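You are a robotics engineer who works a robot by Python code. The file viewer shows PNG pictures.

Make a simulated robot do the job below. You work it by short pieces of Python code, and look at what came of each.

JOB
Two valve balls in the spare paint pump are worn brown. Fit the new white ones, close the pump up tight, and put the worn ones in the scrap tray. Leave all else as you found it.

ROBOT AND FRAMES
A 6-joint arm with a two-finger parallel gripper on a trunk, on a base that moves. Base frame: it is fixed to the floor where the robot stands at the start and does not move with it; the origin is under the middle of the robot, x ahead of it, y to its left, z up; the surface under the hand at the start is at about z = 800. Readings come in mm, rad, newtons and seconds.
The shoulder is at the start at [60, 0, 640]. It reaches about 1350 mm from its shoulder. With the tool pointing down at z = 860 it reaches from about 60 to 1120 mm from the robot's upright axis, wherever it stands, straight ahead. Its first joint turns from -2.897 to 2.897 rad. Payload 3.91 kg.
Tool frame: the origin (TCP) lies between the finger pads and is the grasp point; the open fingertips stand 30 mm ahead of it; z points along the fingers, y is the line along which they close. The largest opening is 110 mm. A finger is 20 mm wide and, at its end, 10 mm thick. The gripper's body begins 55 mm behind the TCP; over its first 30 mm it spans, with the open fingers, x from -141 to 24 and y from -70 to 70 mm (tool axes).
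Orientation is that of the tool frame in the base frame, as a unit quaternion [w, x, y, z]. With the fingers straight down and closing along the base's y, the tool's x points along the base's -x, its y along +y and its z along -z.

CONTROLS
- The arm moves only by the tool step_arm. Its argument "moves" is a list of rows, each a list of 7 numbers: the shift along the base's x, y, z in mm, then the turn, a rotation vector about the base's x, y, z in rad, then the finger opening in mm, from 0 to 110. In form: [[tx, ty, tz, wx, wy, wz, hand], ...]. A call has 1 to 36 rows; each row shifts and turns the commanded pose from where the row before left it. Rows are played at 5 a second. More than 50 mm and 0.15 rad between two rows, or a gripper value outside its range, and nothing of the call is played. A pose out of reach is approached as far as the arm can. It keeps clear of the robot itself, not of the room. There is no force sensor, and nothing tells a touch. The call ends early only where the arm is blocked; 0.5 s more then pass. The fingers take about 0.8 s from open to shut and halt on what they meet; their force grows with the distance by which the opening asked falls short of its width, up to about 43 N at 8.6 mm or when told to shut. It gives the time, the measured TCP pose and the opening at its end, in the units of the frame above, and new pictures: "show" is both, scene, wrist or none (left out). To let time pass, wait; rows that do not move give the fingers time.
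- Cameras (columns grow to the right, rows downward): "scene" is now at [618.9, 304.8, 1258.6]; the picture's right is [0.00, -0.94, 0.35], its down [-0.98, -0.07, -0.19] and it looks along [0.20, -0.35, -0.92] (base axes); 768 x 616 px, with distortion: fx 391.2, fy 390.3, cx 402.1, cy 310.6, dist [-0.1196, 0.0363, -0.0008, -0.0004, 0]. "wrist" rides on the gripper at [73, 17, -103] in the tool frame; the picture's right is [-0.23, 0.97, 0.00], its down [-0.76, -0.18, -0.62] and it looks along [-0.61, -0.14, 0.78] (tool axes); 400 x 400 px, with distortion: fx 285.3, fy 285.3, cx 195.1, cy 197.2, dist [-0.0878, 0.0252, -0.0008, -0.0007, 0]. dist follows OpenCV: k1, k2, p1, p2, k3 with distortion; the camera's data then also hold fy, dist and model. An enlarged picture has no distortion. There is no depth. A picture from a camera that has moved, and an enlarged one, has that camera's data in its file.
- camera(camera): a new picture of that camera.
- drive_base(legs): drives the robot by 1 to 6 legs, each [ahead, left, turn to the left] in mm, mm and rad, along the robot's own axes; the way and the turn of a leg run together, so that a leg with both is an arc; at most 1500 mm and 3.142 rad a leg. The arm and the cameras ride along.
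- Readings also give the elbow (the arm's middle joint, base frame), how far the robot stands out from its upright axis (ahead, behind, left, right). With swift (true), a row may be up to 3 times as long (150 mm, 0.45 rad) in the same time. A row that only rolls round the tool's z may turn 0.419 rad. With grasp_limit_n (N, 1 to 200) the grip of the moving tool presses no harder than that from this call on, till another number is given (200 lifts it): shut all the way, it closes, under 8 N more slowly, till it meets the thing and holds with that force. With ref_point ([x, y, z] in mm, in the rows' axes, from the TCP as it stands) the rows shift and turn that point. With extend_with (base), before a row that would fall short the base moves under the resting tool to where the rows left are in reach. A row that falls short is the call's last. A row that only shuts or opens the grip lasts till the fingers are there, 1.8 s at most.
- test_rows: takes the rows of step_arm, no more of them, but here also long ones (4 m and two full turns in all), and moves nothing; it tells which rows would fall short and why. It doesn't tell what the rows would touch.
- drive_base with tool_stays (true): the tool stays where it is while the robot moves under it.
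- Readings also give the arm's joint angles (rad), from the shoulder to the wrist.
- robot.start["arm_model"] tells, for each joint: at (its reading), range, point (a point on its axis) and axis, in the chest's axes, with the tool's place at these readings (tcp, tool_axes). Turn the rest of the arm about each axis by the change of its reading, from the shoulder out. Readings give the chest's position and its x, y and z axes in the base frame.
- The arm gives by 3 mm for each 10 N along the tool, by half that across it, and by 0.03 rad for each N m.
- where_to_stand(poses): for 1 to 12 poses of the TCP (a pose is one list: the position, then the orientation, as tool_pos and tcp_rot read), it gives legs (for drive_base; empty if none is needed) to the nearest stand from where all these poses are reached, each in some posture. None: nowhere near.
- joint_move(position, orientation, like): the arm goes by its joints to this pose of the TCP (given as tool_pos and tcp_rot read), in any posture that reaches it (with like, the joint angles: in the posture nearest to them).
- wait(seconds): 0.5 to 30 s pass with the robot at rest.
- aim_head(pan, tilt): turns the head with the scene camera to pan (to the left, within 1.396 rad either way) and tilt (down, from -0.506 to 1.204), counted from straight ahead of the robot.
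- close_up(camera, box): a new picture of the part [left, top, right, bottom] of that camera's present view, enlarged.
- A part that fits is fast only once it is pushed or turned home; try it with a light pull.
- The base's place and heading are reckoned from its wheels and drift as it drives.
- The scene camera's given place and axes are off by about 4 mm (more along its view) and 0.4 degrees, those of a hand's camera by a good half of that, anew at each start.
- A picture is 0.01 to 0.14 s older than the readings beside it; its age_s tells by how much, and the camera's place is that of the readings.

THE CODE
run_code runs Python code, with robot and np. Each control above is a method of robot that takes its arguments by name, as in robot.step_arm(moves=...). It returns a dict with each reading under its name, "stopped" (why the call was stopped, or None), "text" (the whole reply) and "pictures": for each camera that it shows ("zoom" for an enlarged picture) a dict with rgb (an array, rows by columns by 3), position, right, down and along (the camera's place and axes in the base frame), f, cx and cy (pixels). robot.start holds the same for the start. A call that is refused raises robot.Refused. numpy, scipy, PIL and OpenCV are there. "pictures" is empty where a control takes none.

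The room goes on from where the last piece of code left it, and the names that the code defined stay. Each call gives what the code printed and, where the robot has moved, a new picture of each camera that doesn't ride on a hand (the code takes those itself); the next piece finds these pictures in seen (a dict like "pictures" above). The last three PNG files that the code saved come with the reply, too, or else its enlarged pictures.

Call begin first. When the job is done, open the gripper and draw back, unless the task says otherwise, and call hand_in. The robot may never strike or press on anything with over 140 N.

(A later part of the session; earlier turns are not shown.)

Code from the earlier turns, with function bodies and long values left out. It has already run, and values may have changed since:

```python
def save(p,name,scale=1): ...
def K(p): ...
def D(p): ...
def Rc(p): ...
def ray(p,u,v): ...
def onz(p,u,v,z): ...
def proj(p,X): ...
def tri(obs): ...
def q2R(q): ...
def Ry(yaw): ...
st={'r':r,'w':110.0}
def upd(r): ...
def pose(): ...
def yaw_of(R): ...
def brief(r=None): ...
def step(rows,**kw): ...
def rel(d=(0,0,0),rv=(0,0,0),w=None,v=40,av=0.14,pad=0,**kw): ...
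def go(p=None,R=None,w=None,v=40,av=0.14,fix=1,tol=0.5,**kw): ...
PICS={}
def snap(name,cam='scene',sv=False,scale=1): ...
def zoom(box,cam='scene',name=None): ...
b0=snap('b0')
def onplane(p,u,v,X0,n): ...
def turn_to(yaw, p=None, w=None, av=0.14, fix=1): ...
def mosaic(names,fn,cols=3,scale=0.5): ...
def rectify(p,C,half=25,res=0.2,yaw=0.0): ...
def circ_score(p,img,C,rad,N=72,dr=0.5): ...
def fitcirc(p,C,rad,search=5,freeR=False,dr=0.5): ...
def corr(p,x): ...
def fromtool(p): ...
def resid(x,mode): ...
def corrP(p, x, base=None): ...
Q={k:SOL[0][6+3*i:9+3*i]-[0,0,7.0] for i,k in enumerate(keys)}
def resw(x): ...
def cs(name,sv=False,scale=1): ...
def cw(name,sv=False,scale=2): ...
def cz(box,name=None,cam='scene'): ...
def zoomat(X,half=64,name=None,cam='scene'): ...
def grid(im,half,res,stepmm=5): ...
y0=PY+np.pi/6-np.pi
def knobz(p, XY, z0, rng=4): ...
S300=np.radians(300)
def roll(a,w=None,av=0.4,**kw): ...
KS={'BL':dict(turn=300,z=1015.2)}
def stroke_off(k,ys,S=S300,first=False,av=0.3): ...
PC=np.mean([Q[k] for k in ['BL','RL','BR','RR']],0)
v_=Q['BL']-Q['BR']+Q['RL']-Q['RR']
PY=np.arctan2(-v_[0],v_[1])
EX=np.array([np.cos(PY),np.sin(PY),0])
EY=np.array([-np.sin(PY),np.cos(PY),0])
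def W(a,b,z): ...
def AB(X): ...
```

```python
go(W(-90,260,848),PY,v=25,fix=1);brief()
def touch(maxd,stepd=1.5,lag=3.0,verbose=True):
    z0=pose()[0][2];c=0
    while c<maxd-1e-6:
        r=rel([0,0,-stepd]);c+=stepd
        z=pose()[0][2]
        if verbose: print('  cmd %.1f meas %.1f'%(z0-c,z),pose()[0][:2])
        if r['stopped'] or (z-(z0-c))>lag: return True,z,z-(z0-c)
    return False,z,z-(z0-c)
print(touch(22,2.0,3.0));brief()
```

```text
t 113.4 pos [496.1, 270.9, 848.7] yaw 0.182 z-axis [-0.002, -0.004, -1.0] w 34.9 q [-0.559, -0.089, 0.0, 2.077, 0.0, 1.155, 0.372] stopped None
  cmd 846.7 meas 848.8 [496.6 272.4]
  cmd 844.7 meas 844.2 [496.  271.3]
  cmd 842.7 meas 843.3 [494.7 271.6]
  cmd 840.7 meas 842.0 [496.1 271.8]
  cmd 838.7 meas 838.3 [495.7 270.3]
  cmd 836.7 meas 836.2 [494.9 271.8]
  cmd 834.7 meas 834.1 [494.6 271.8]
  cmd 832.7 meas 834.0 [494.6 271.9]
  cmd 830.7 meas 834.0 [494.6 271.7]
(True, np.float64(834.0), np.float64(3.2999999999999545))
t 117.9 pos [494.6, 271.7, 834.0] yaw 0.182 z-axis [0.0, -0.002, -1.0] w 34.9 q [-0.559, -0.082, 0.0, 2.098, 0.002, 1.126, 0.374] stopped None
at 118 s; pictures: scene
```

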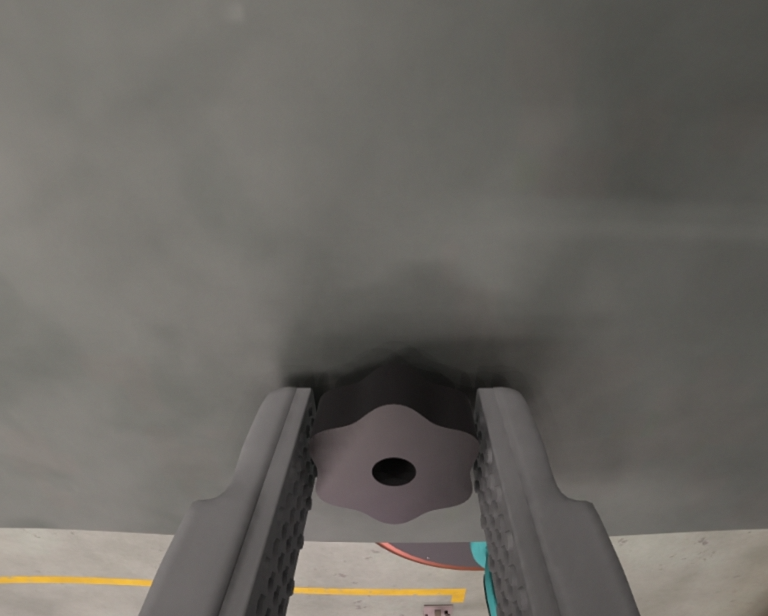

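```python
rel([0,0,2.5]);rel(w=52);rel([0,0,50],v=20);brief()
g=cs('pk',sv=True)
PARK={'BL':W(-90,260,819)}
print(fitcirc(g,PARK['BL'],4.3,search=5))
go(W(-90,260,1080),PY,fix=0)
go([*Q['BR'][:2],1080],PY,fix=0);brief();print(st['r']['text'])
```

```text
t 120.0 pos [494.0, 271.3, 883.8] yaw 0.182 z-axis [-0.002, -0.002, -1.0] w 51.8 q [-0.559, -0.11, 0.0, 2.032, 0.0, 1.222, 0.374] stopped None
(array([496.91, 271.39, 819.  ]), 4.3, np.float64(9.03660774230957))
t 124.9 pos [610.9, -79.5, 1079.0] yaw 0.186 z-axis [-0.003, 0.008, -1.0] w 51.8 q [0.147, -0.066, 0.0, 1.628, 0.007, 1.58, -0.332] stopped None
t: 124.9
tool_pos: [610.9, -79.5, 1079.0]
tcp_rot: [-0.001, -0.093, 0.996, 0.004]
width: 51.8
joint angles: [0.147, -0.066, 0.0, 1.628, 0.007, 1.58, -0.332]
elbow: [66.3, -1.9, 1233.1]
joints allow a turn about the tool's z of: [3.316, -2.618]
robot x, y, heading: [-1.3, 1.8, 0.0]
stands out: [726.0, 305.0, 305.0, 305.0]
chest position: [61.2, -0.0, 639.7]
chest axes: [[1.0, -0.0001, -0.0027], [0.0001, 1.0, 0.0002], [0.0027, -0.0002, 1.0]]
head pan, tilt: [-0.002, 0.497]
at 125 s; pictures: scene, pk.png
```

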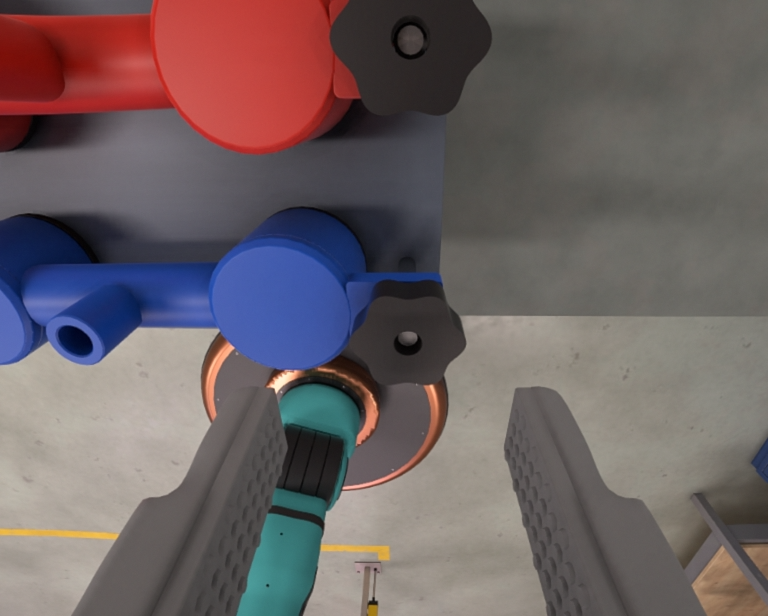

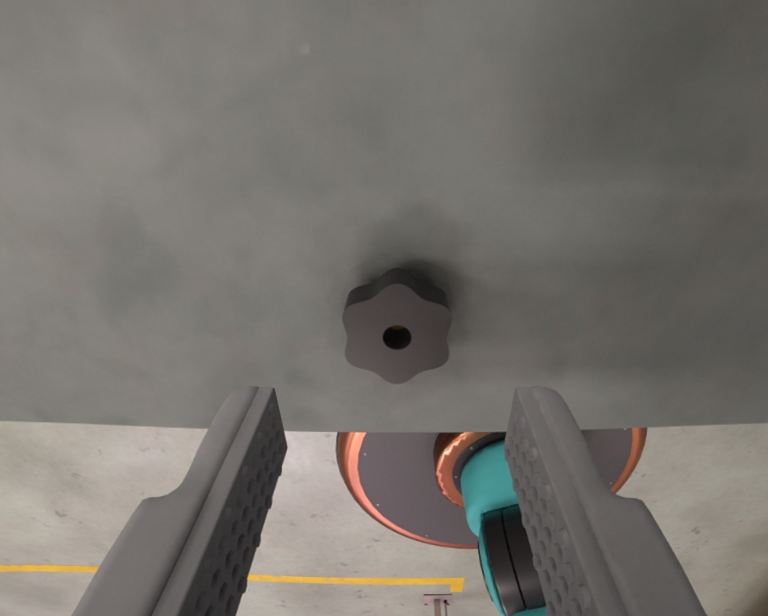

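```python
y0=PY+np.pi/6-np.pi
S240=np.radians(240)
def unscrew(k,S,n):
    KS[k]=dict(turn=0,z=1014.2)
    turn_to(y0,[*Q[k][:2],1060],w=52,fix=0)
    go([*Q[k][:2],1029.3],y0,v=15,fix=1);brief()
    for i in range(n):
        s=stroke_off(k,y0,S,first=(i==0),av=0.15 if i==0 else 0.3)
        if s!='held':break
    print(s);return s
s=unscrew('BR',S240,7)
```

```text
t 131.4 pos [612.3, -84.4, 1029.8] yaw -2.437 z-axis [0.0, 0.0, -1.0] w 51.8 q [0.152, -0.068, 0.0, 1.719, 0.0, 1.487, 2.285] stopped None
BR turn 240 w 34.8 34.8 tool z 1029.4 1029.4 knob [ 611.71  -83.56 1015.05] [ 611.69  -83.57 1015.07] yaw 1.756 [ 611.2  -83.4 1029.4]
BR turn 480 w 34.7 34.7 tool z 1032.1 1032.1 knob [ 611.73  -83.56 1015.88] [ 611.74  -83.56 1015.95] yaw 1.755 [ 610.2  -82.7 1032.1]
BR turn 720 w 34.8 34.8 tool z 1033.1 1033.1 knob [ 611.69  -83.57 1016.74] [ 611.7   -83.57 1016.74] yaw 1.752 [ 610.3  -85.2 1033.1]
BR turn 960 w 34.7 34.7 tool z 1032.6 1032.6 knob [ 611.64  -83.58 1017.57] [ 611.69  -83.57 1017.59] yaw 1.755 [ 609.9  -84.2 1032.6]
BR turn 1200 w 34.6 34.6 tool z 1033.9 1033.9 knob [ 611.75  -83.56 1018.38] [ 611.74  -83.56 1018.4 ] yaw 1.756 [ 612.1  -84.7 1033.9]
BR turn 1440 w 34.8 34.8 tool z 1032.9 1032.9 knob [ 611.76  -83.56 1019.19] [ 611.74  -83.56 1019.19] yaw 1.758 [ 611.4  -84.5 1032.9]
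BR turn 1680 w 34.6 34.6 tool z 1034.4 1038.2 knob [ 612.05  -83.51 1018.98] [ 612.17  -83.5  1022.95] yaw 1.748 [ 610.7  -83.7 1038.2]
free
at 193 s; pictures: scene
```

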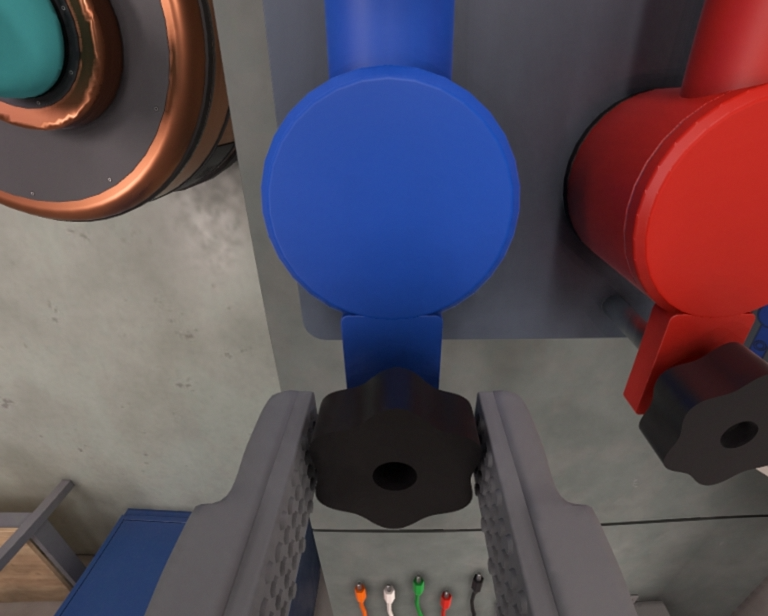

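```python
def park_knob(k,a,b):
    rel([0,0,25],v=8);rel([0,0,25])
    turn_to(PY,fix=0)
    go(W(a,b,1085),PY,fix=0)
    go(W(a,b,880),PY,fix=0)
    go(W(a,b,841),PY,v=20,fix=1)
    ok,z,lag=touch(14,2.0,2.2,verbose=False);print('touch',ok,z,lag)
    if not ok: return
    rel([0,0,lag-0.7]);rel(w=52);rel([0,0,50],v=20)
    g=cs('pk'+k,sv=True)
    C,_,sc=fitcirc(g,W(a,b,819),4.3,search=5);PARK[k]=C;print(C,sc)
    go(W(a,b,1085),PY,fix=0)
park_knob('BR',-90,345)
go(W(-40,0,1085),PY,fix=0)
turn_to(PY+np.pi/2,W(-40,0,1085));brief()
```

```text
touch True 833.9 2.3999999999999773
[484.91 354.73 819.  ] 9.186918258666992
t 216.8 pos [591.8, 23.6, 1084.2] yaw 1.748 z-axis [-0.003, 0.003, -1.0] w 51.6 q [-0.044, -0.106, 0.0, 1.656, 0.003, 1.588, -1.702] stopped None
at 217 s; pictures: scene, pkBR.png
```

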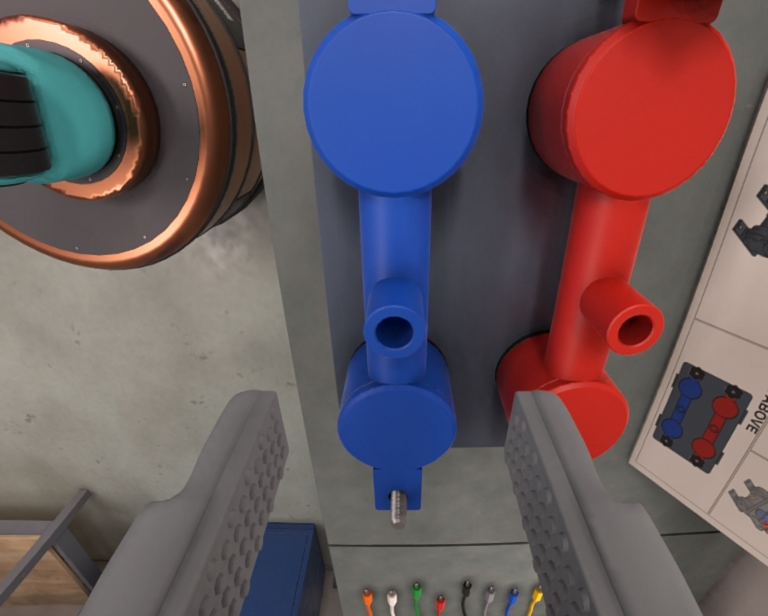

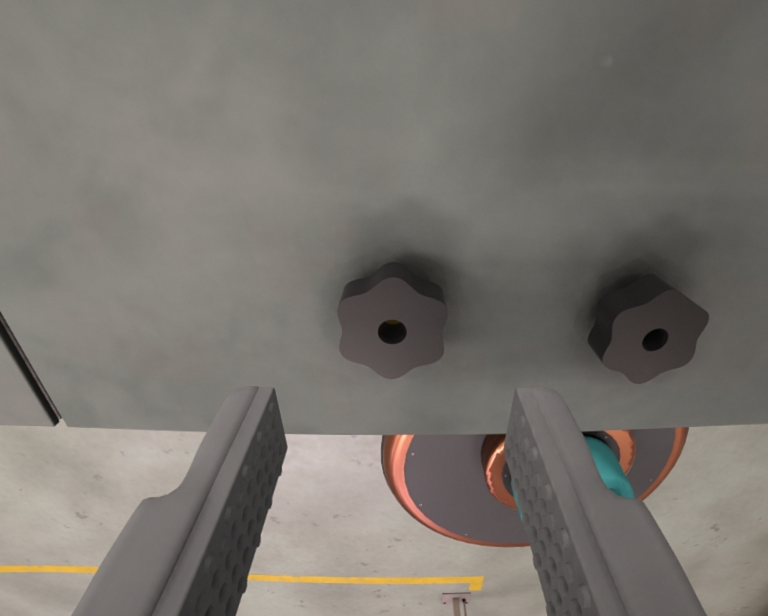

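```python
YM=PY+np.pi/2
mB0=cs('mB0')
go(W(-40,0,1030),YM,v=20,fix=1)
go(W(-40,0,1001),YM,v=10,fix=2);brief()
rel(w=0);brief()
mB1=cs('mB1',sv=True)
for i in range(3):
    rel([0,0,4]);brief()
mB2=cs('mB2');cw('w',sv=True)
```

```text
t 220.5 pos [592.0, 23.1, 1000.4] yaw 1.755 z-axis [-0.002, 0.004, -1.0] w 51.6 q [-0.042, -0.11, 0.0, 1.813, 0.005, 1.435, -1.712] stopped None
t 221.0 pos [592.1, 22.6, 1001.2] yaw 1.753 z-axis [-0.005, 0.007, -1.0] w 25.1 q [-0.04, -0.108, 0.0, 1.812, 0.007, 1.438, -1.714] stopped None
t 221.6 pos [591.8, 23.5, 1004.8] yaw 1.755 z-axis [-0.002, 0.004, -1.0] w 24.9 q [-0.04, -0.11, 0.0, 1.805, 0.005, 1.445, -1.714] stopped None
t 222.2 pos [591.7, 22.0, 1008.2] yaw 1.755 z-axis [-0.002, 0.004, -1.0] w 24.9 q [-0.04, -0.11, 0.0, 1.798, 0.005, 1.452, -1.714] stopped None
t 222.8 pos [591.8, 22.4, 1014.6] yaw 1.755 z-axis [0.001, 0.004, -1.0] w 24.9 q [-0.04, -0.11, 0.0, 1.791, 0.005, 1.461, -1.714] stopped None
at 223 s; pictures: scene, mB1.png, w.png
```

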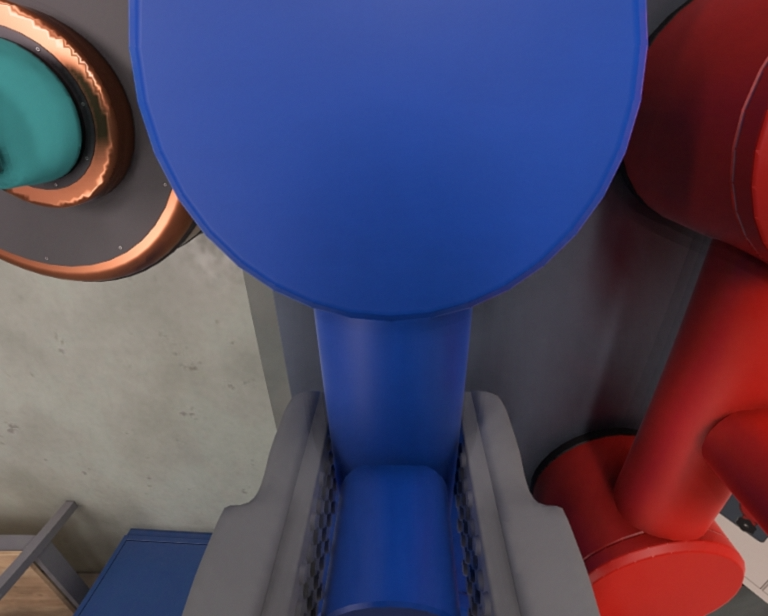

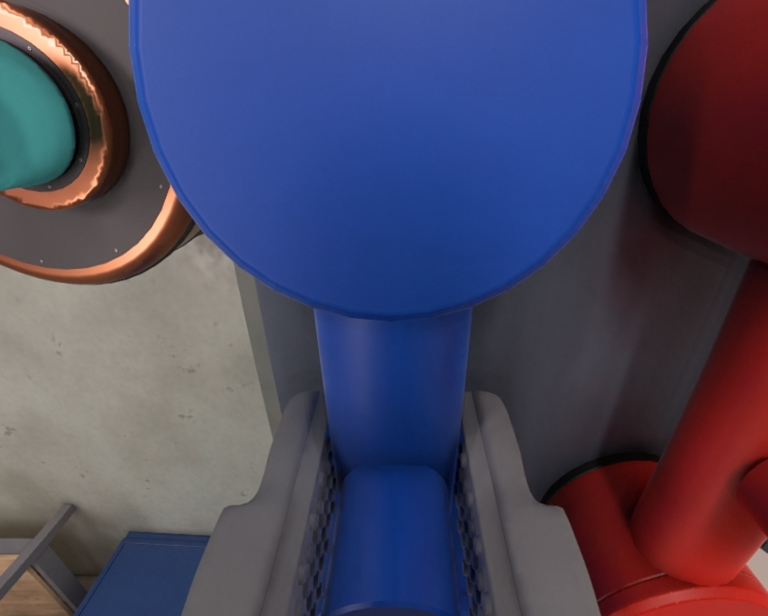

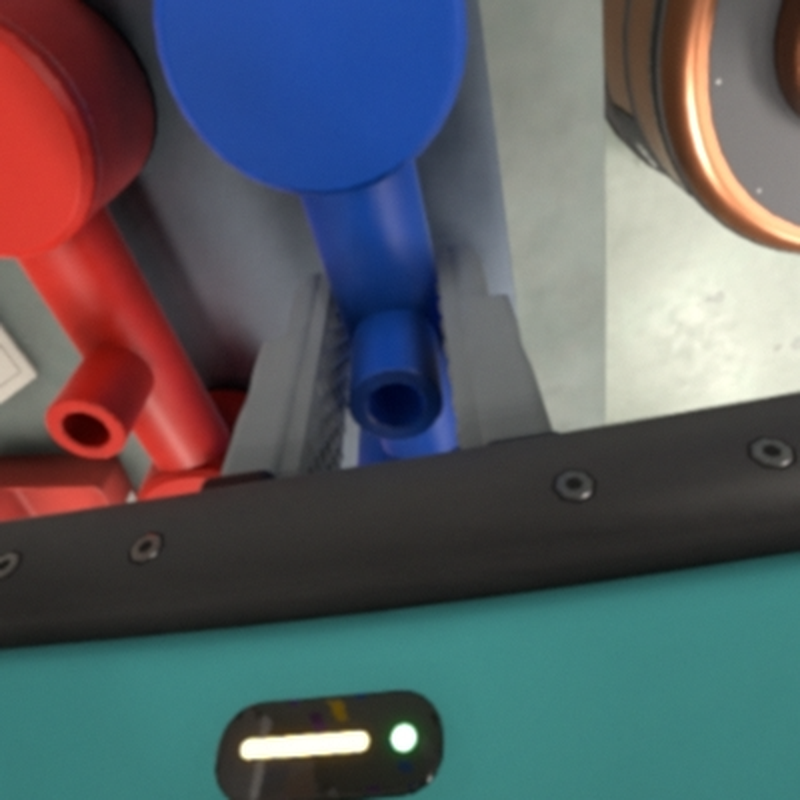

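```python
rel([0,0,40],v=5);brief()
rel([0,0,50],v=12);brief()
mB3=cs('mB3');cw('mB3w')
rel(-65*EX,v=15);brief()
mB4=cs('mB4');cw('w',sv=True)
```

```text
t 224.7 pos [592.7, 22.0, 1052.8] yaw 1.755 z-axis [0.001, 0.004, -1.0] w 24.9 q [-0.042, -0.11, 0.0, 1.717, 0.005, 1.532, -1.712] stopped None
t 226.1 pos [591.7, 24.2, 1103.2] yaw 1.755 z-axis [0.001, 0.004, -1.0] w 24.9 q [-0.042, -0.101, 0.0, 1.616, 0.005, 1.625, -1.71] stopped None
t 227.4 pos [527.2, 11.8, 1103.5] yaw 1.755 z-axis [0.001, 0.004, -1.0] w 24.9 q [-0.021, -0.209, 0.0, 1.716, 0.005, 1.634, -1.733] stopped None
at 227 s; pictures: scene, w.png
```

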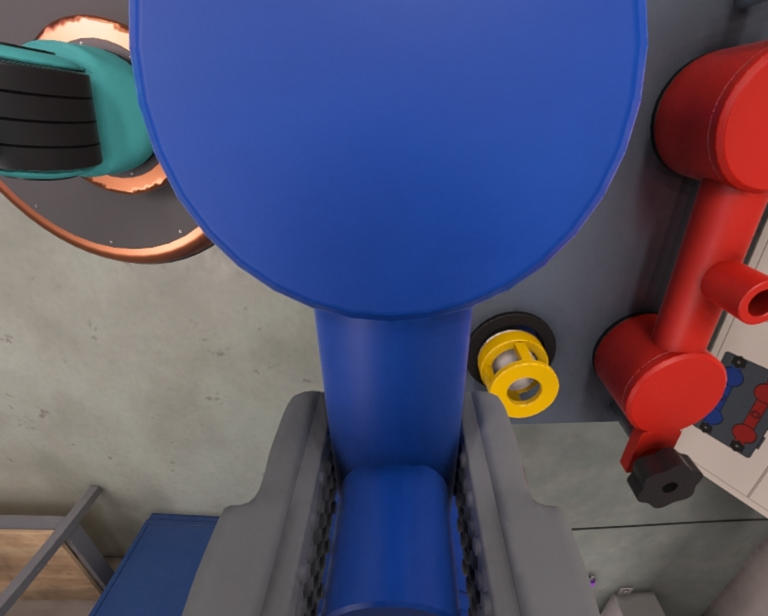

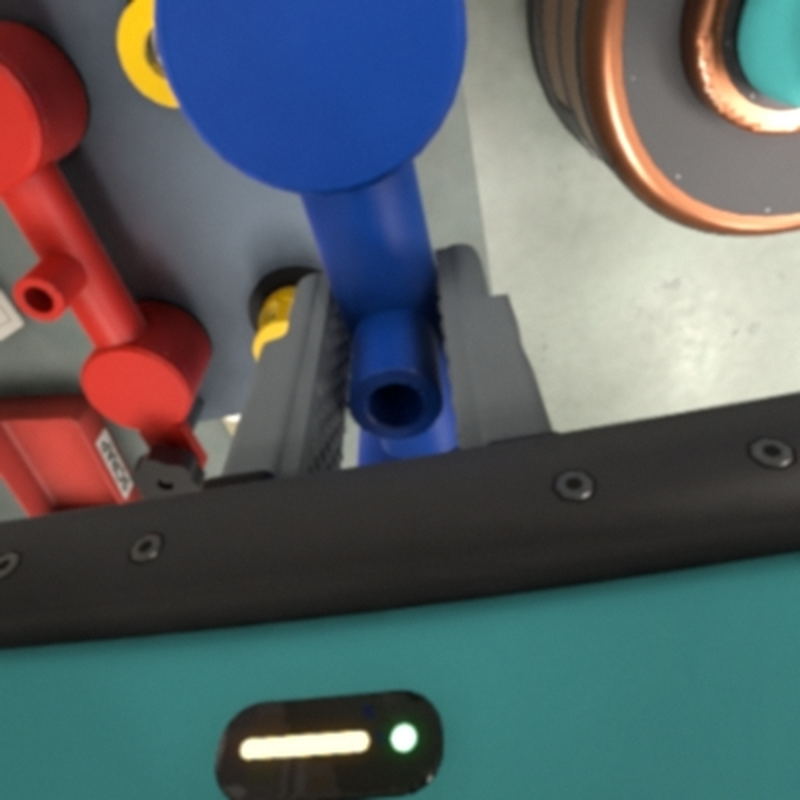

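```python
for uv in [(760,412),(575,108),(698,190),(734,268),(400,492)]: print(AB(onz(b0,*uv,799)))
go(W(-70,-320,1103),YM,v=25,fix=0)
go(W(-70,-320,900),YM,v=25,fix=0);brief()
g=cs('g');cw('w',sv=True)
```

```text
[-152.46 -497.86  799.  ]
[ 489.62 -501.38  799.  ]
[ 230.96 -636.01  799.  ]
[  62.32 -598.58  799.  ]
[-150.95  -22.39  799.  ]
t 233.0 pos [619.8, -295.9, 901.8] yaw 1.746 z-axis [0.005, 0.003, -1.0] w 24.9 q [0.489, 0.077, 0.0, 1.796, 0.003, 1.262, -2.236] stopped None
at 233 s; pictures: scene, w.png
```

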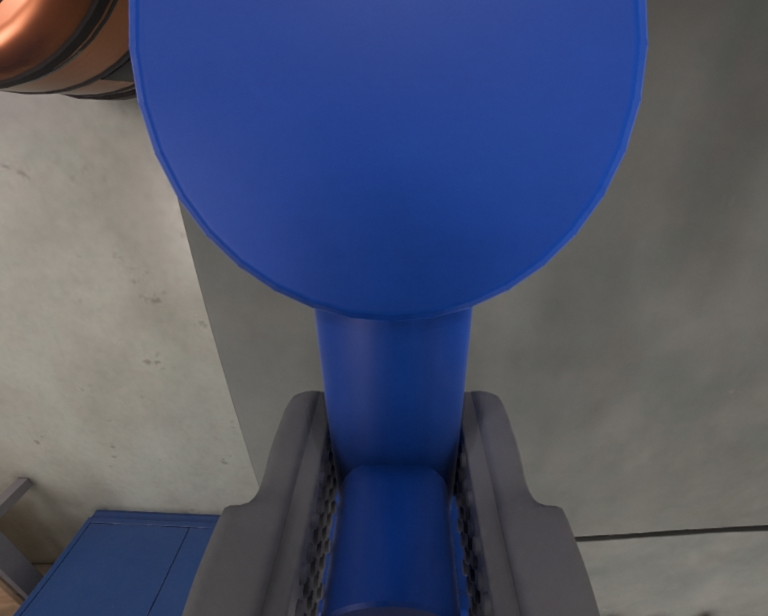

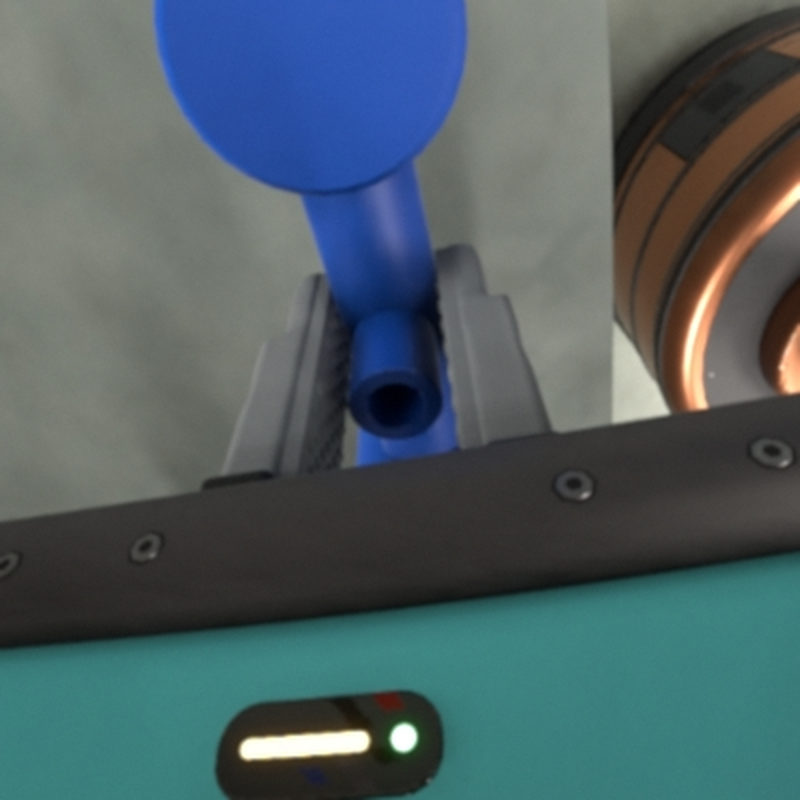

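```python
go(W(-70,-320,860),YM,v=15,fix=1);brief()
ok,z,lag=touch(20,2.0,2.2);print(ok,z,lag)
if ok:
    rel([0,0,lag-0.7]);MP={'B':pose()};rel(w=52);rel([0,0,85],v=20);brief()
    g=cs('pkB',sv=True)
    go(W(-70,-320,1085),YM,fix=0)
    turn_to(PY,W(-30,0,1085));brief()
    d0=cs('d0')
```

```text
t 234.8 pos [620.4, -294.3, 861.4] yaw 1.755 z-axis [-0.003, -0.0, -1.0] w 24.9 q [0.483, 0.096, 0.0, 1.848, -0.002, 1.197, -2.239] stopped None
  cmd 859.4 meas 859.4 [ 619.6 -293.4]
  cmd 857.4 meas 856.6 [ 621.1 -295.9]
  cmd 855.4 meas 854.5 [ 620.2 -295.1]
  cmd 853.4 meas 853.2 [ 621.3 -296. ]
  cmd 851.4 meas 852.0 [ 620.  -295.2]
  cmd 849.4 meas 849.6 [ 621.2 -294.8]
  cmd 847.4 meas 847.7 [ 620.7 -295. ]
  cmd 845.4 meas 847.4 [ 620.3 -295. ]
  cmd 843.4 meas 847.4 [ 620.4 -294.9]
True 847.4 4.0
t 242.6 pos [620.8, -295.6, 930.9] yaw 1.755 z-axis [-0.002, 0.001, -1.0] w 51.9 q [0.485, 0.072, 0.0, 1.747, 0.0, 1.321, -2.241] stopped None
t 248.7 pos [603.2, 25.4, 1084.6] yaw 0.174 z-axis [-0.006, -0.003, -1.0] w 51.9 q [-0.049, -0.087, 0.0, 1.639, -0.002, 1.593, -0.127] stopped None
at 249 s; pictures: scene, pkB.png
```

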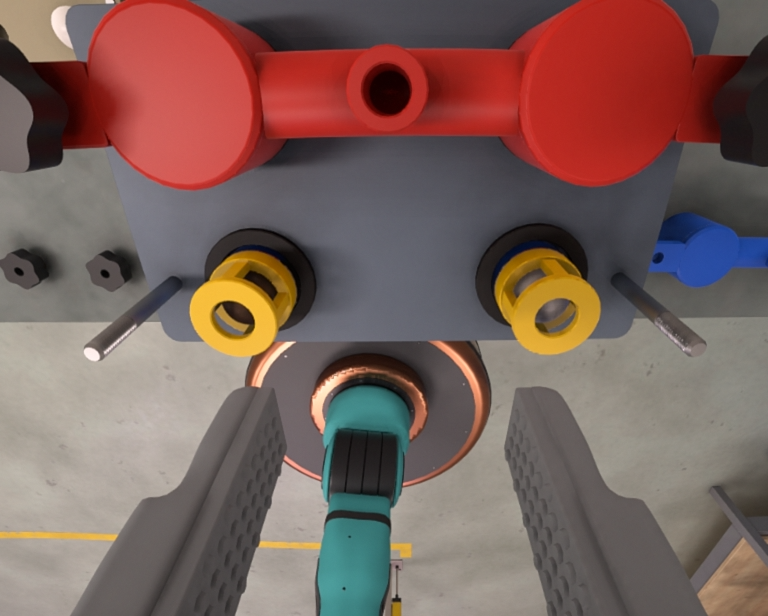

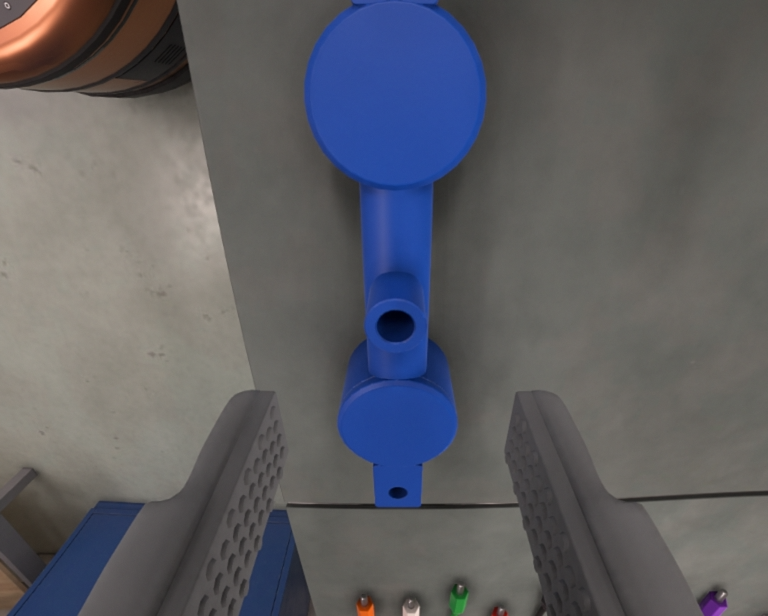

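```python
dL=cz([170,215,345,370],'dL');dR=cz([455,210,630,365],'dR')
cw('d0w',sv=True)
```

```text
at 249 s; pictures: d0w.png
```

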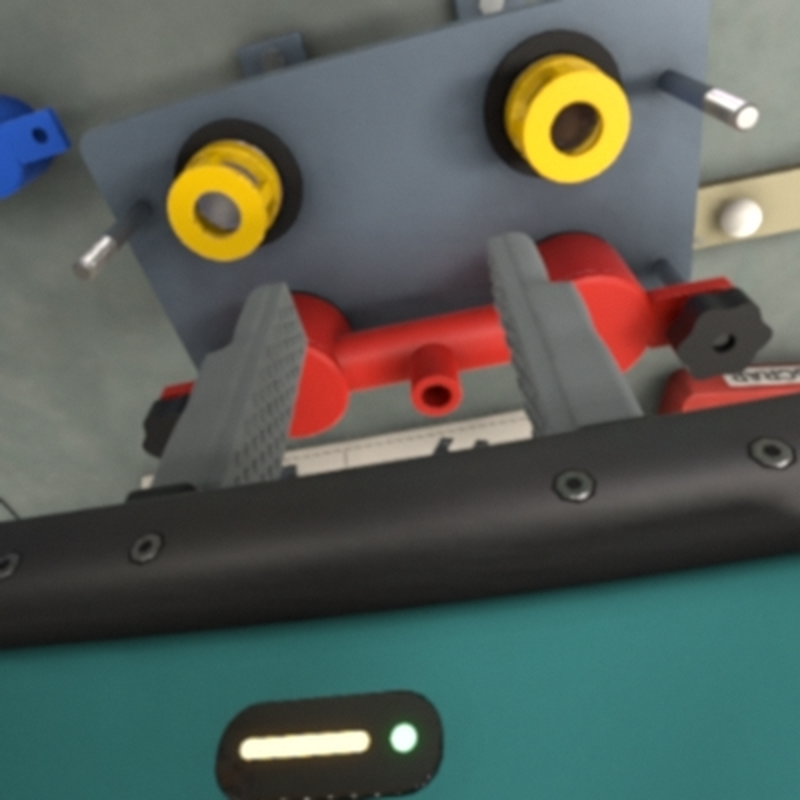

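```python
save(dL,'dL.png');save(dR,'dR.png')
go(W(0,65,1075),PY,fix=0)
d1=cs('d1');d1z=zoomat(W(-40,65,965),80,'d1z');save(d1z,'d1z.png')
```

```text
at 250 s; pictures: scene, dL.png, dR.png, d1z.png
```

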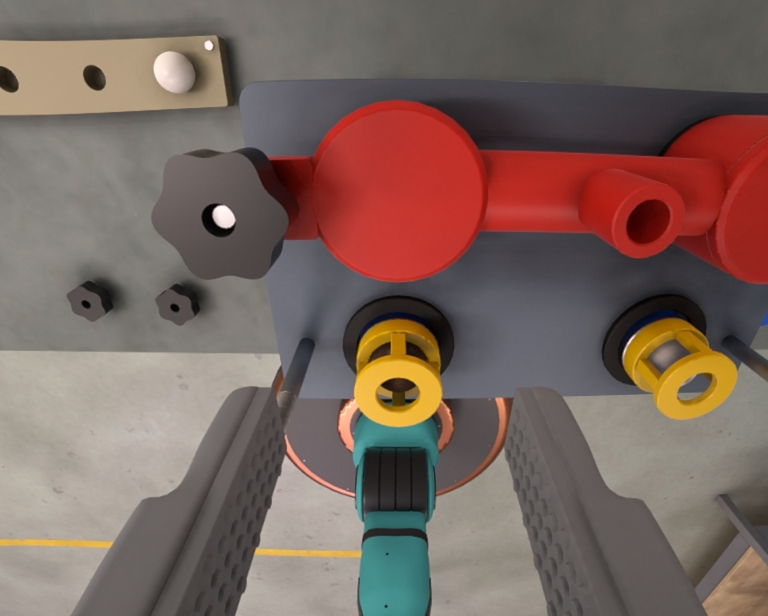

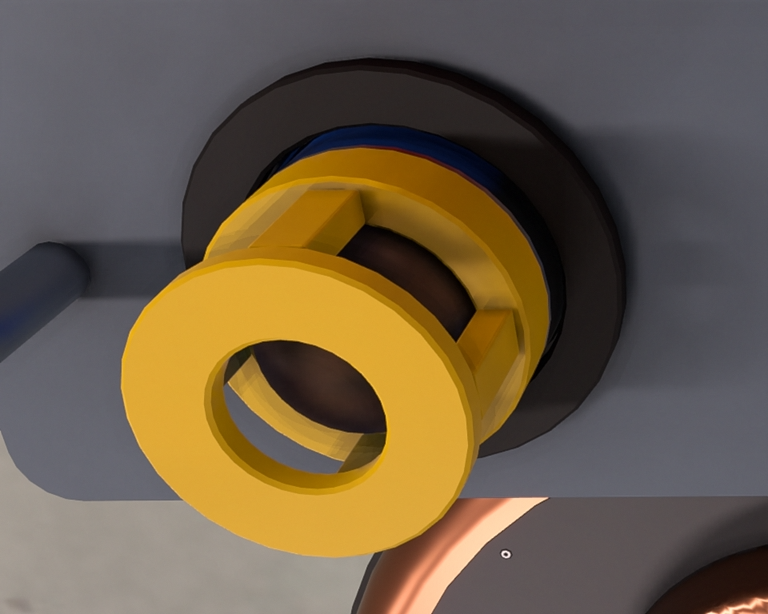

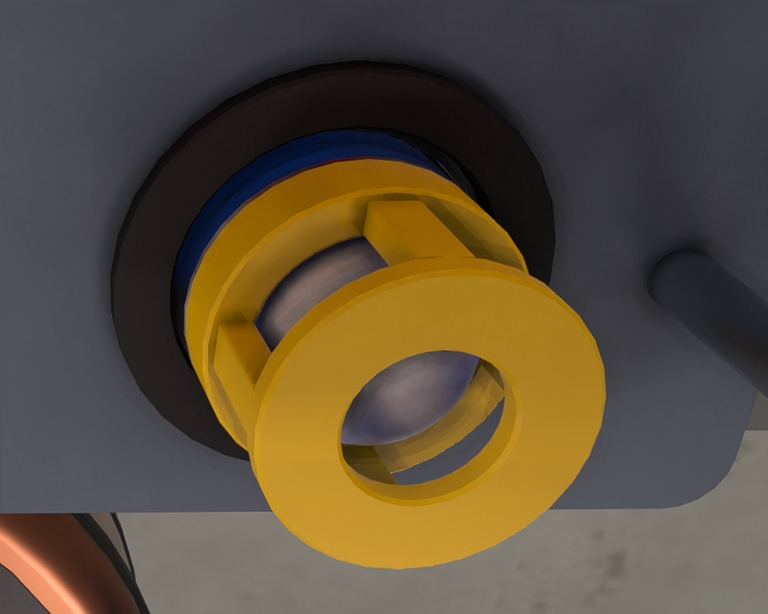

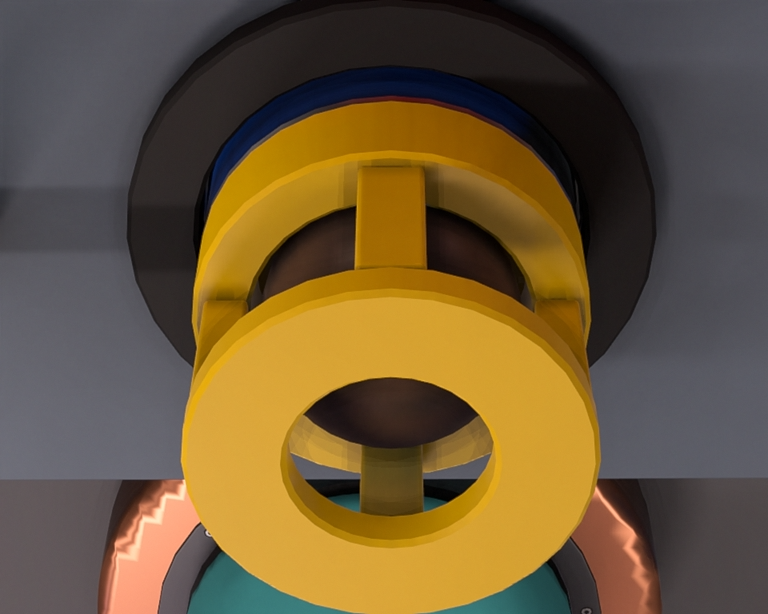

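```python
go([*Q['RL'][:2],1080],PY,fix=0)
s=unscrew('RL',S300,6)
```

```text
t 257.7 pos [649.6, 146.6, 1029.1] yaw -2.433 z-axis [0.0, 0.0, -1.0] w 51.9 q [-0.244, 0.016, 0.0, 1.628, -0.002, 1.492, 2.676] stopped None
RL turn 300 w 34.8 34.8 tool z 1031.5 1031.5 knob [ 650.46  147.13 1014.88] [ 650.47  147.15 1015.  ] yaw 2.796 [ 649.5  147.3 1031.5]
RL turn 600 w 34.7 34.7 tool z 1032.2 1032.2 knob [ 650.48  147.18 1016.05] [ 650.49  147.19 1015.97] yaw 2.802 [ 650.2  146.7 1032.2]
RL turn 900 w 34.6 34.6 tool z 1031.7 1031.7 knob [ 650.49  147.19 1016.97] [ 650.48  147.17 1016.98] yaw 2.798 [ 651.3  147.8 1031.7]
RL turn 1200 w 34.7 34.7 tool z 1033.9 1033.9 knob [ 650.48  147.16 1017.99] [ 650.5   147.22 1018.08] yaw 2.808 [ 649.5  148.3 1033.9]
RL turn 1500 w 34.6 34.6 tool z 1034.0 1037.1 knob [ 650.64  147.57 1019.21] [ 650.72  147.77 1022.02] yaw 2.804 [ 651.7  147.7 1037.1]
free
at 307 s; pictures: scene
```

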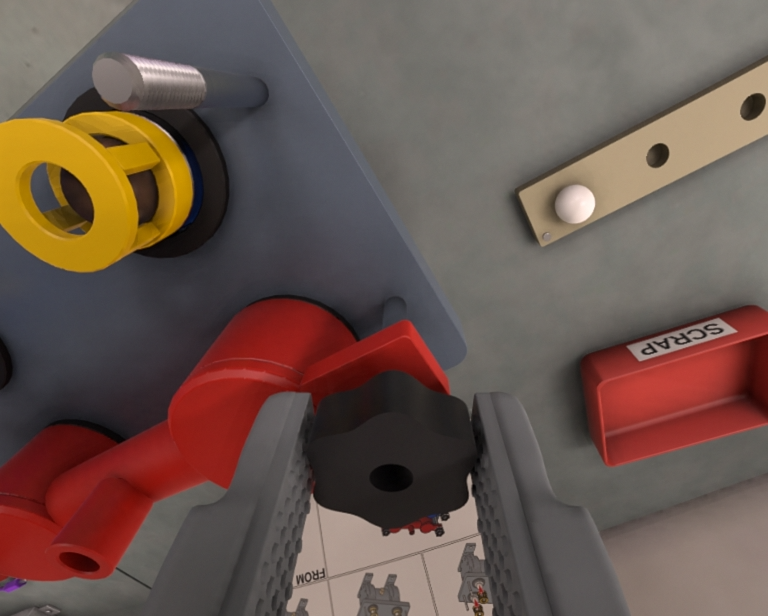

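```python
park_knob('RL',-25,300)
go([*Q['RR'][:2],1085],PY,fix=0)
s=unscrew('RR',S240,8)
```

```text
touch True 834.2 3.0
[554.2  322.66 819.  ] 8.359161376953125
t 332.2 pos [689.2, -69.5, 1028.9] yaw -2.437 z-axis [0.0, -0.006, -1.0] w 51.5 q [0.108, 0.058, 0.0, 1.585, -0.003, 1.496, 2.328] stopped None
RR turn 240 w 34.7 34.7 tool z 1029.5 1029.5 knob [ 690.53  -69.31 1014.73] [ 690.47  -69.32 1014.82] yaw 1.748 [ 688.5  -70.  1029.5]
RR turn 480 w 34.7 34.7 tool z 1030.9 1030.9 knob [ 690.59  -69.29 1015.58] [ 690.56  -69.3  1015.72] yaw 1.758 [ 689.9  -69.1 1030.9]
RR turn 720 w 34.9 34.9 tool z 1032.7 1032.7 knob [ 690.45  -69.32 1016.45] [ 690.45  -69.32 1016.45] yaw 1.758 [ 689.2  -69.9 1032.7]
RR turn 960 w 34.9 34.9 tool z 1032.1 1032.1 knob [ 690.52  -69.31 1017.29] [ 690.53  -69.3  1017.31] yaw 1.758 [ 689.1  -67.9 1032.1]
RR turn 1200 w 35.0 35.0 tool z 1032.8 1032.8 knob [ 690.62  -69.29 1018.06] [ 690.54  -69.31 1018.19] yaw 1.752 [ 690.2  -68.9 1032.8]
RR turn 1440 w 34.9 34.9 tool z 1033.7 1033.7 knob [ 690.48  -69.31 1019.01] [ 690.57  -69.3  1018.88] yaw 1.755 [ 690.2  -69.6 1033.7]
RR turn 1680 w 35.0 35.0 tool z 1035.8 1039.8 knob [ 690.96  -69.24 1018.94] [ 690.75  -69.27 1022.98] yaw 1.755 [ 689.7  -69.7 1039.8]
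free
at 394 s; pictures: scene, pkRL.png
```

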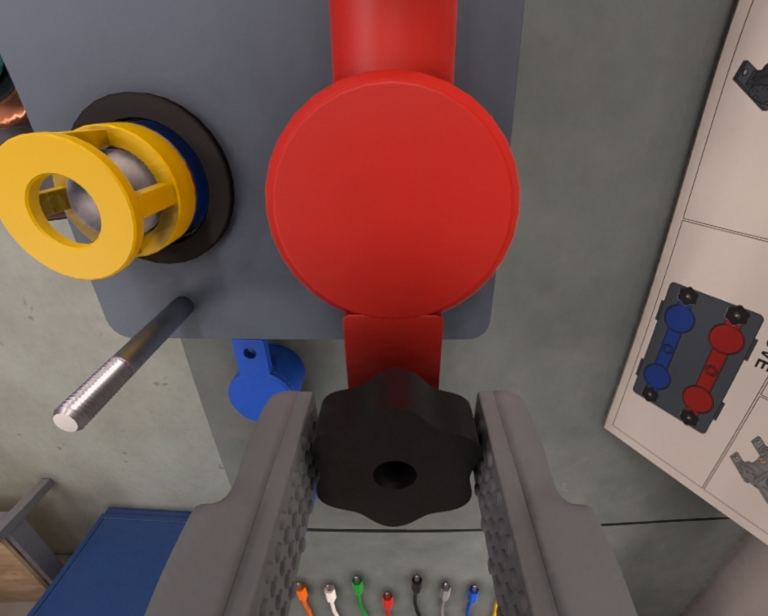

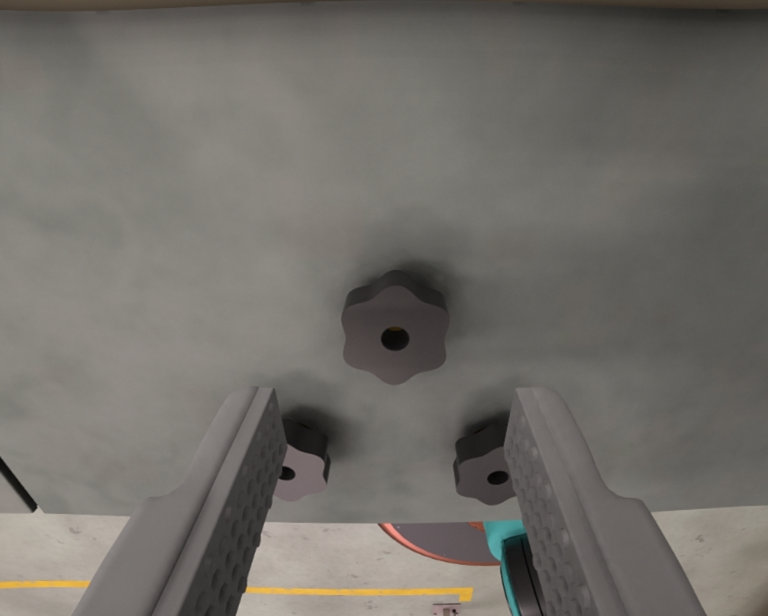

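```python
park_knob('RR',-90,430)
go(W(40,0,1085),PY,fix=0)
turn_to(YM,W(40,0,1085));brief()
mR0=cs('mR0')
go(W(40,0,1030),YM,v=20,fix=1)
go(W(40,0,1001),YM,v=10,fix=2);brief()
rel(w=0);brief()
mR1=cs('mR1')
for i in range(3):
    rel([0,0,4]);brief()
```

```text
touch True 833.8 2.5
[465.48 439.38 819.  ] 9.37117862701416
t 418.5 pos [669.6, 38.0, 1085.3] yaw 1.752 z-axis [0.001, 0.002, -1.0] w 51.9 q [-0.063, 0.026, 0.0, 1.517, 0.002, 1.595, -1.691] stopped None
t 422.1 pos [669.9, 38.5, 1000.4] yaw 1.752 z-axis [-0.004, 0.001, -1.0] w 51.9 q [-0.063, 0.023, 0.0, 1.676, 0.002, 1.443, -1.689] stopped None
t 422.9 pos [670.6, 37.9, 1001.2] yaw 1.755 z-axis [0.001, 0.002, -1.0] w 25.2 q [-0.063, 0.023, 0.0, 1.674, 0.003, 1.442, -1.691] stopped None
t 423.5 pos [670.4, 38.8, 1003.4] yaw 1.755 z-axis [0.004, 0.002, -1.0] w 25.2 q [-0.063, 0.021, 0.0, 1.672, 0.003, 1.443, -1.691] stopped None
t 424.1 pos [670.6, 39.0, 1007.9] yaw 1.755 z-axis [0.004, 0.002, -1.0] w 25.2 q [-0.063, 0.021, 0.0, 1.663, 0.003, 1.452, -1.691] stopped None
t 424.6 pos [671.8, 38.2, 1012.5] yaw 1.755 z-axis [0.004, 0.002, -1.0] w 25.2 q [-0.063, 0.019, 0.0, 1.656, 0.003, 1.459, -1.691] stopped None
at 425 s; pictures: scene, pkRR.png
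```

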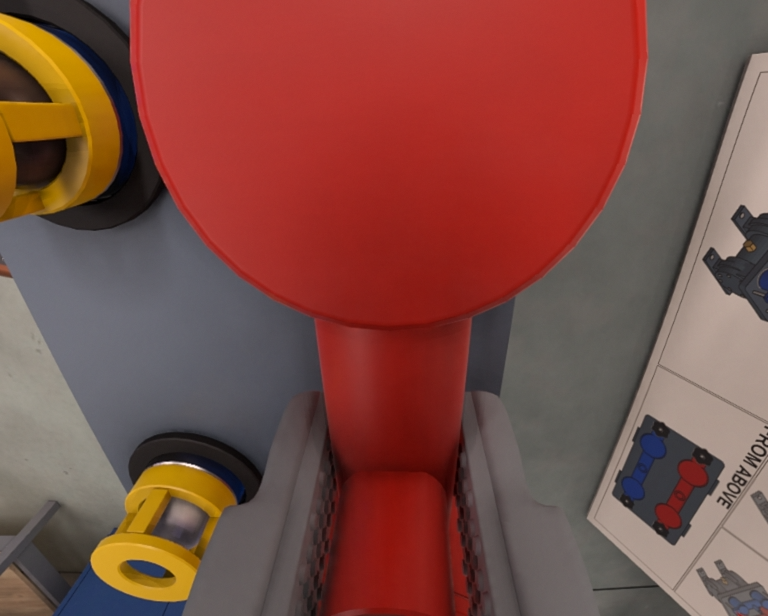

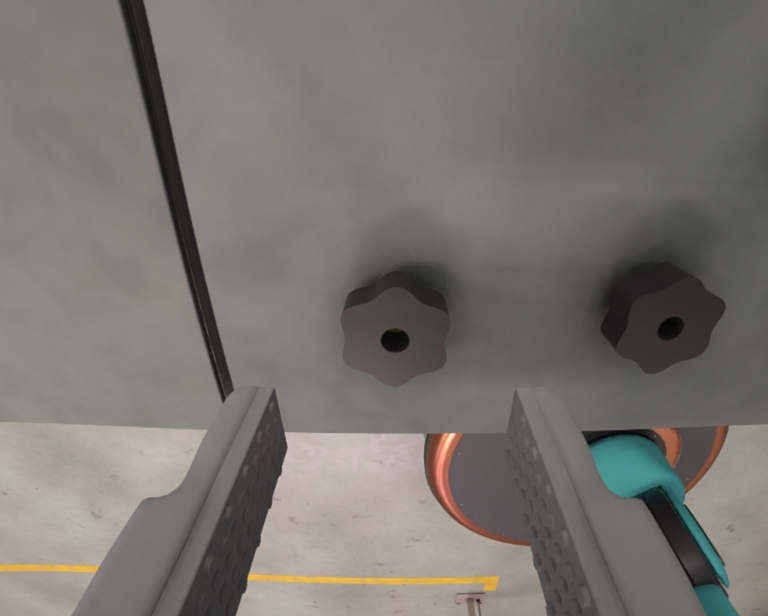

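```python
rel([0,0,40],v=5);rel([0,0,50],v=12);brief()
mR3=cs('mR3')
go(W(40,-320,1103),YM,v=25,fix=0)
go(W(40,-320,900),YM,v=25,fix=0)
go(W(40,-320,856),YM,v=15,fix=1);brief()
ok,z,lag=touch(16,2.0,2.2,verbose=False);print(ok,z,lag)
if ok:
    rel([0,0,lag-0.7]);MP['R']=pose();rel(w=52);rel([0,0,85],v=20);brief()
    g=cs('pkR',sv=True)
    go(W(40,-320,1085),YM,fix=0)
    turn_to(PY,W(10,0,1085));brief()
    d2=cs('d2');cw('d2w',sv=True)
```

```text
t 428.1 pos [669.4, 39.7, 1103.0] yaw 1.755 z-axis [0.004, 0.002, -1.0] w 25.2 q [-0.063, 0.03, 0.0, 1.482, 0.003, 1.625, -1.689] stopped None
t 436.0 pos [727.7, -275.6, 855.7] yaw 1.755 z-axis [0.001, 0.002, -1.0] w 25.2 q [0.394, 0.243, 0.0, 1.672, 0.003, 1.223, -2.149] stopped None
True 847.9 4.199999999999932
t 442.0 pos [728.4, -275.7, 932.5] yaw 1.755 z-axis [-0.002, 0.004, -1.0] w 51.8 q [0.394, 0.222, 0.0, 1.555, 0.002, 1.365, -2.149] stopped None
t 447.9 pos [640.7, 33.6, 1084.7] yaw 0.180 z-axis [-0.0, 0.002, -1.0] w 51.8 q [-0.056, -0.024, 0.0, 1.574, 0.0, 1.588, -0.124] stopped None
at 448 s; pictures: scene, pkR.png, d2w.png
```

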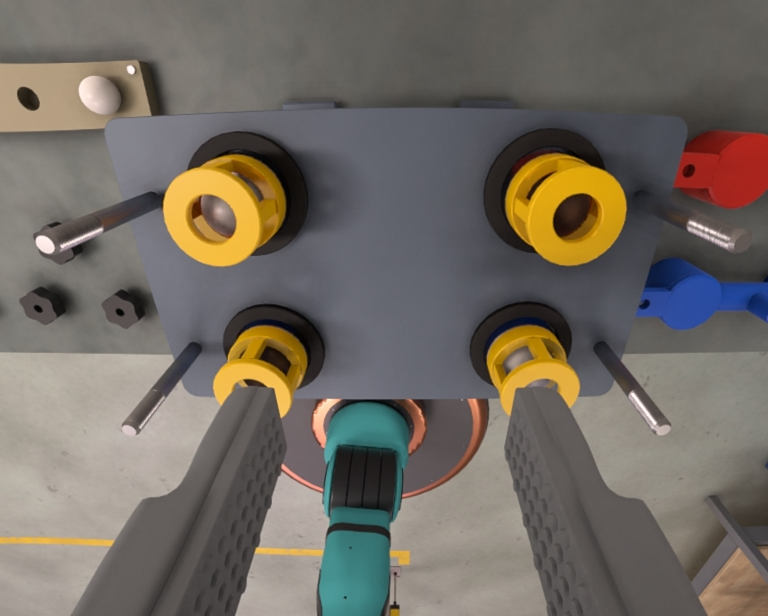

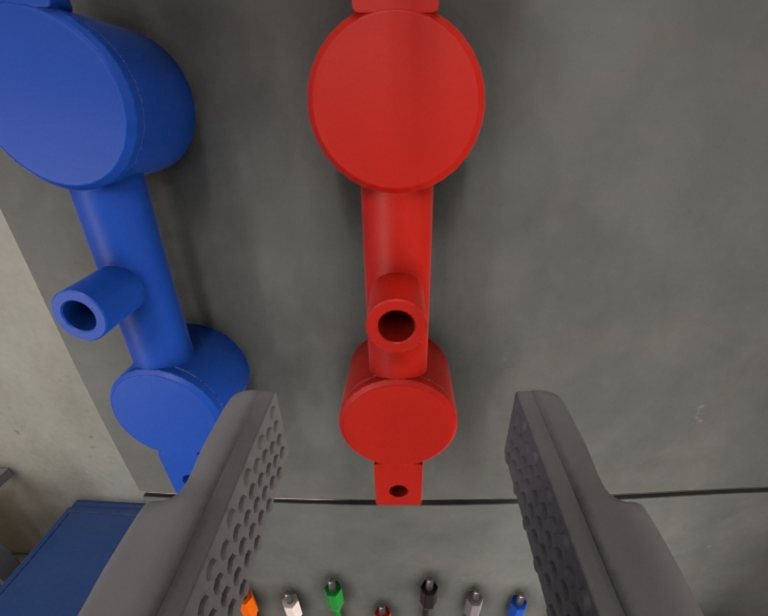

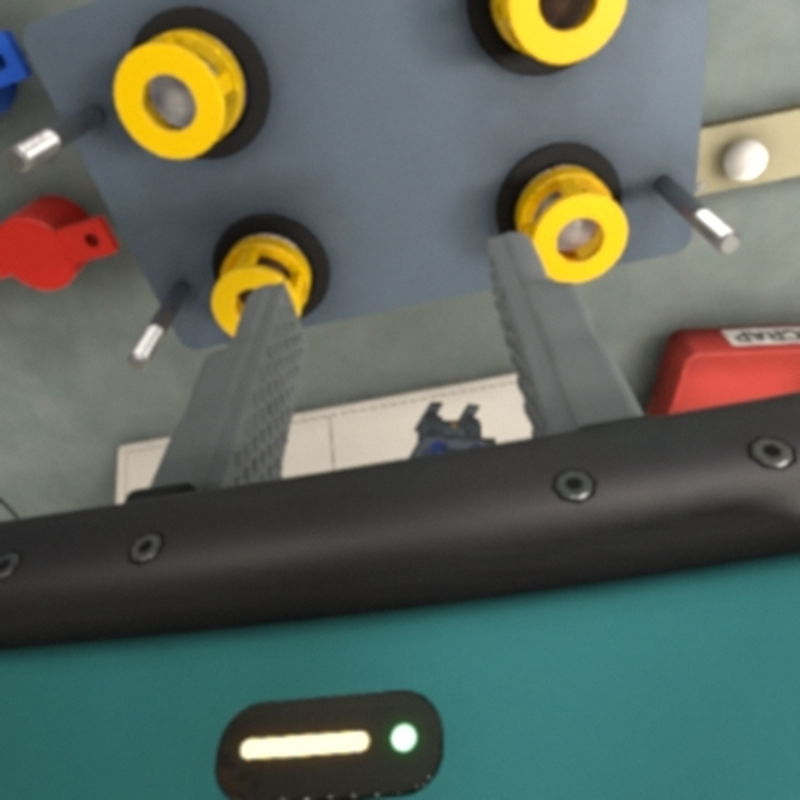

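```python
V={'BL':(-40,65),'BR':(-40,-65),'RL':(40,65),'RR':(40,-65)}
def axis_pt(p,u,v,XY):
    o,d=ray(p,u,v);s=((np.array(XY[:2])-o[:2])@d[:2])/(d[:2]@d[:2]);return o+s*d
for n,u,v,k in [('d0',234,317,'BL'),('d0',556,316,'BR'),('d1',398,392,'BL'),('d2',210,217,'RL'),('d2',577,217,'RR')]:
    X=axis_pt(PICS[n],u,v,W(*V[k],0));print(n,k,AB(X))
obs=[]
for n in ['dL','d1z','d0w']:
    C,rad,sc=fitcirc(PICS[n],W(*V['BL'],989),8,search=3,freeR=True);print(n,AB(C),rad,sc);obs.append((PICS[n],*proj(PICS[n],C)[0]))
X,e=tri(obs);print(AB(X),e)
ZC=X[2]
print(fitcirc(dL,W(*V['BL'],ZC),16,search=2,freeR=True))
print(fitcirc(dL,W(*V['BL'],949.5),25,search=2,freeR=True))
def cyl_hit(p,u,v,XY,rad):
    o,d=ray(p,u,v);e=o[:2]-XY[:2];A=d[:2]@d[:2];B=2*e@d[:2];C=e@e-rad**2;s=(-B-np.sqrt(B*B-4*A*C))/2/A;return o+s*d
for nm,v,rad in [('top',290,16),('topring bottom',268,16),('lower ring top',152,17),('skirt bottom',101,17),('oring in',66,17)]:
    print(nm,AB(cyl_hit(d1z,391,v,W(*V['BL'],0),rad)))
```

```text
d0 BL [-39.8   65.23 984.66]
d0 BR [-39.89 -65.13 985.62]
d1 BL [-40.    64.85 985.62]
d2 RL [ 41.38  65.7  985.53]
d2 RR [ 40.85 -65.48 984.93]
dL [-37.89  62.89 989.  ] 8.04835680762044 11.56606674194336
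d1z [-37.22  64.51 989.  ] 7.8297878264531455 11.253628730773926
d0w [-42.82  65.13 989.  ] 8.588438059015049 10.155017852783203
[-41.14  65.42 984.21] [0.45, 0.89, 0.89]
(array([576.89,  87.14, 984.21]), np.float64(16.15486776441758), np.float64(4.366402626037598))
(array([580.99,  90.67, 949.5 ]), np.float64(25.015407559635243), np.float64(4.073057174682617))
top [-24.    64.64 984.95]
topring bottom [-24.    64.65 981.79]
lower ring top [-23.    64.72 964.7 ]
skirt bottom [-23.    64.76 955.25]
oring in [-23.    64.79 948.21]
at 448 s; pictures: none, as the robot has not moved
```

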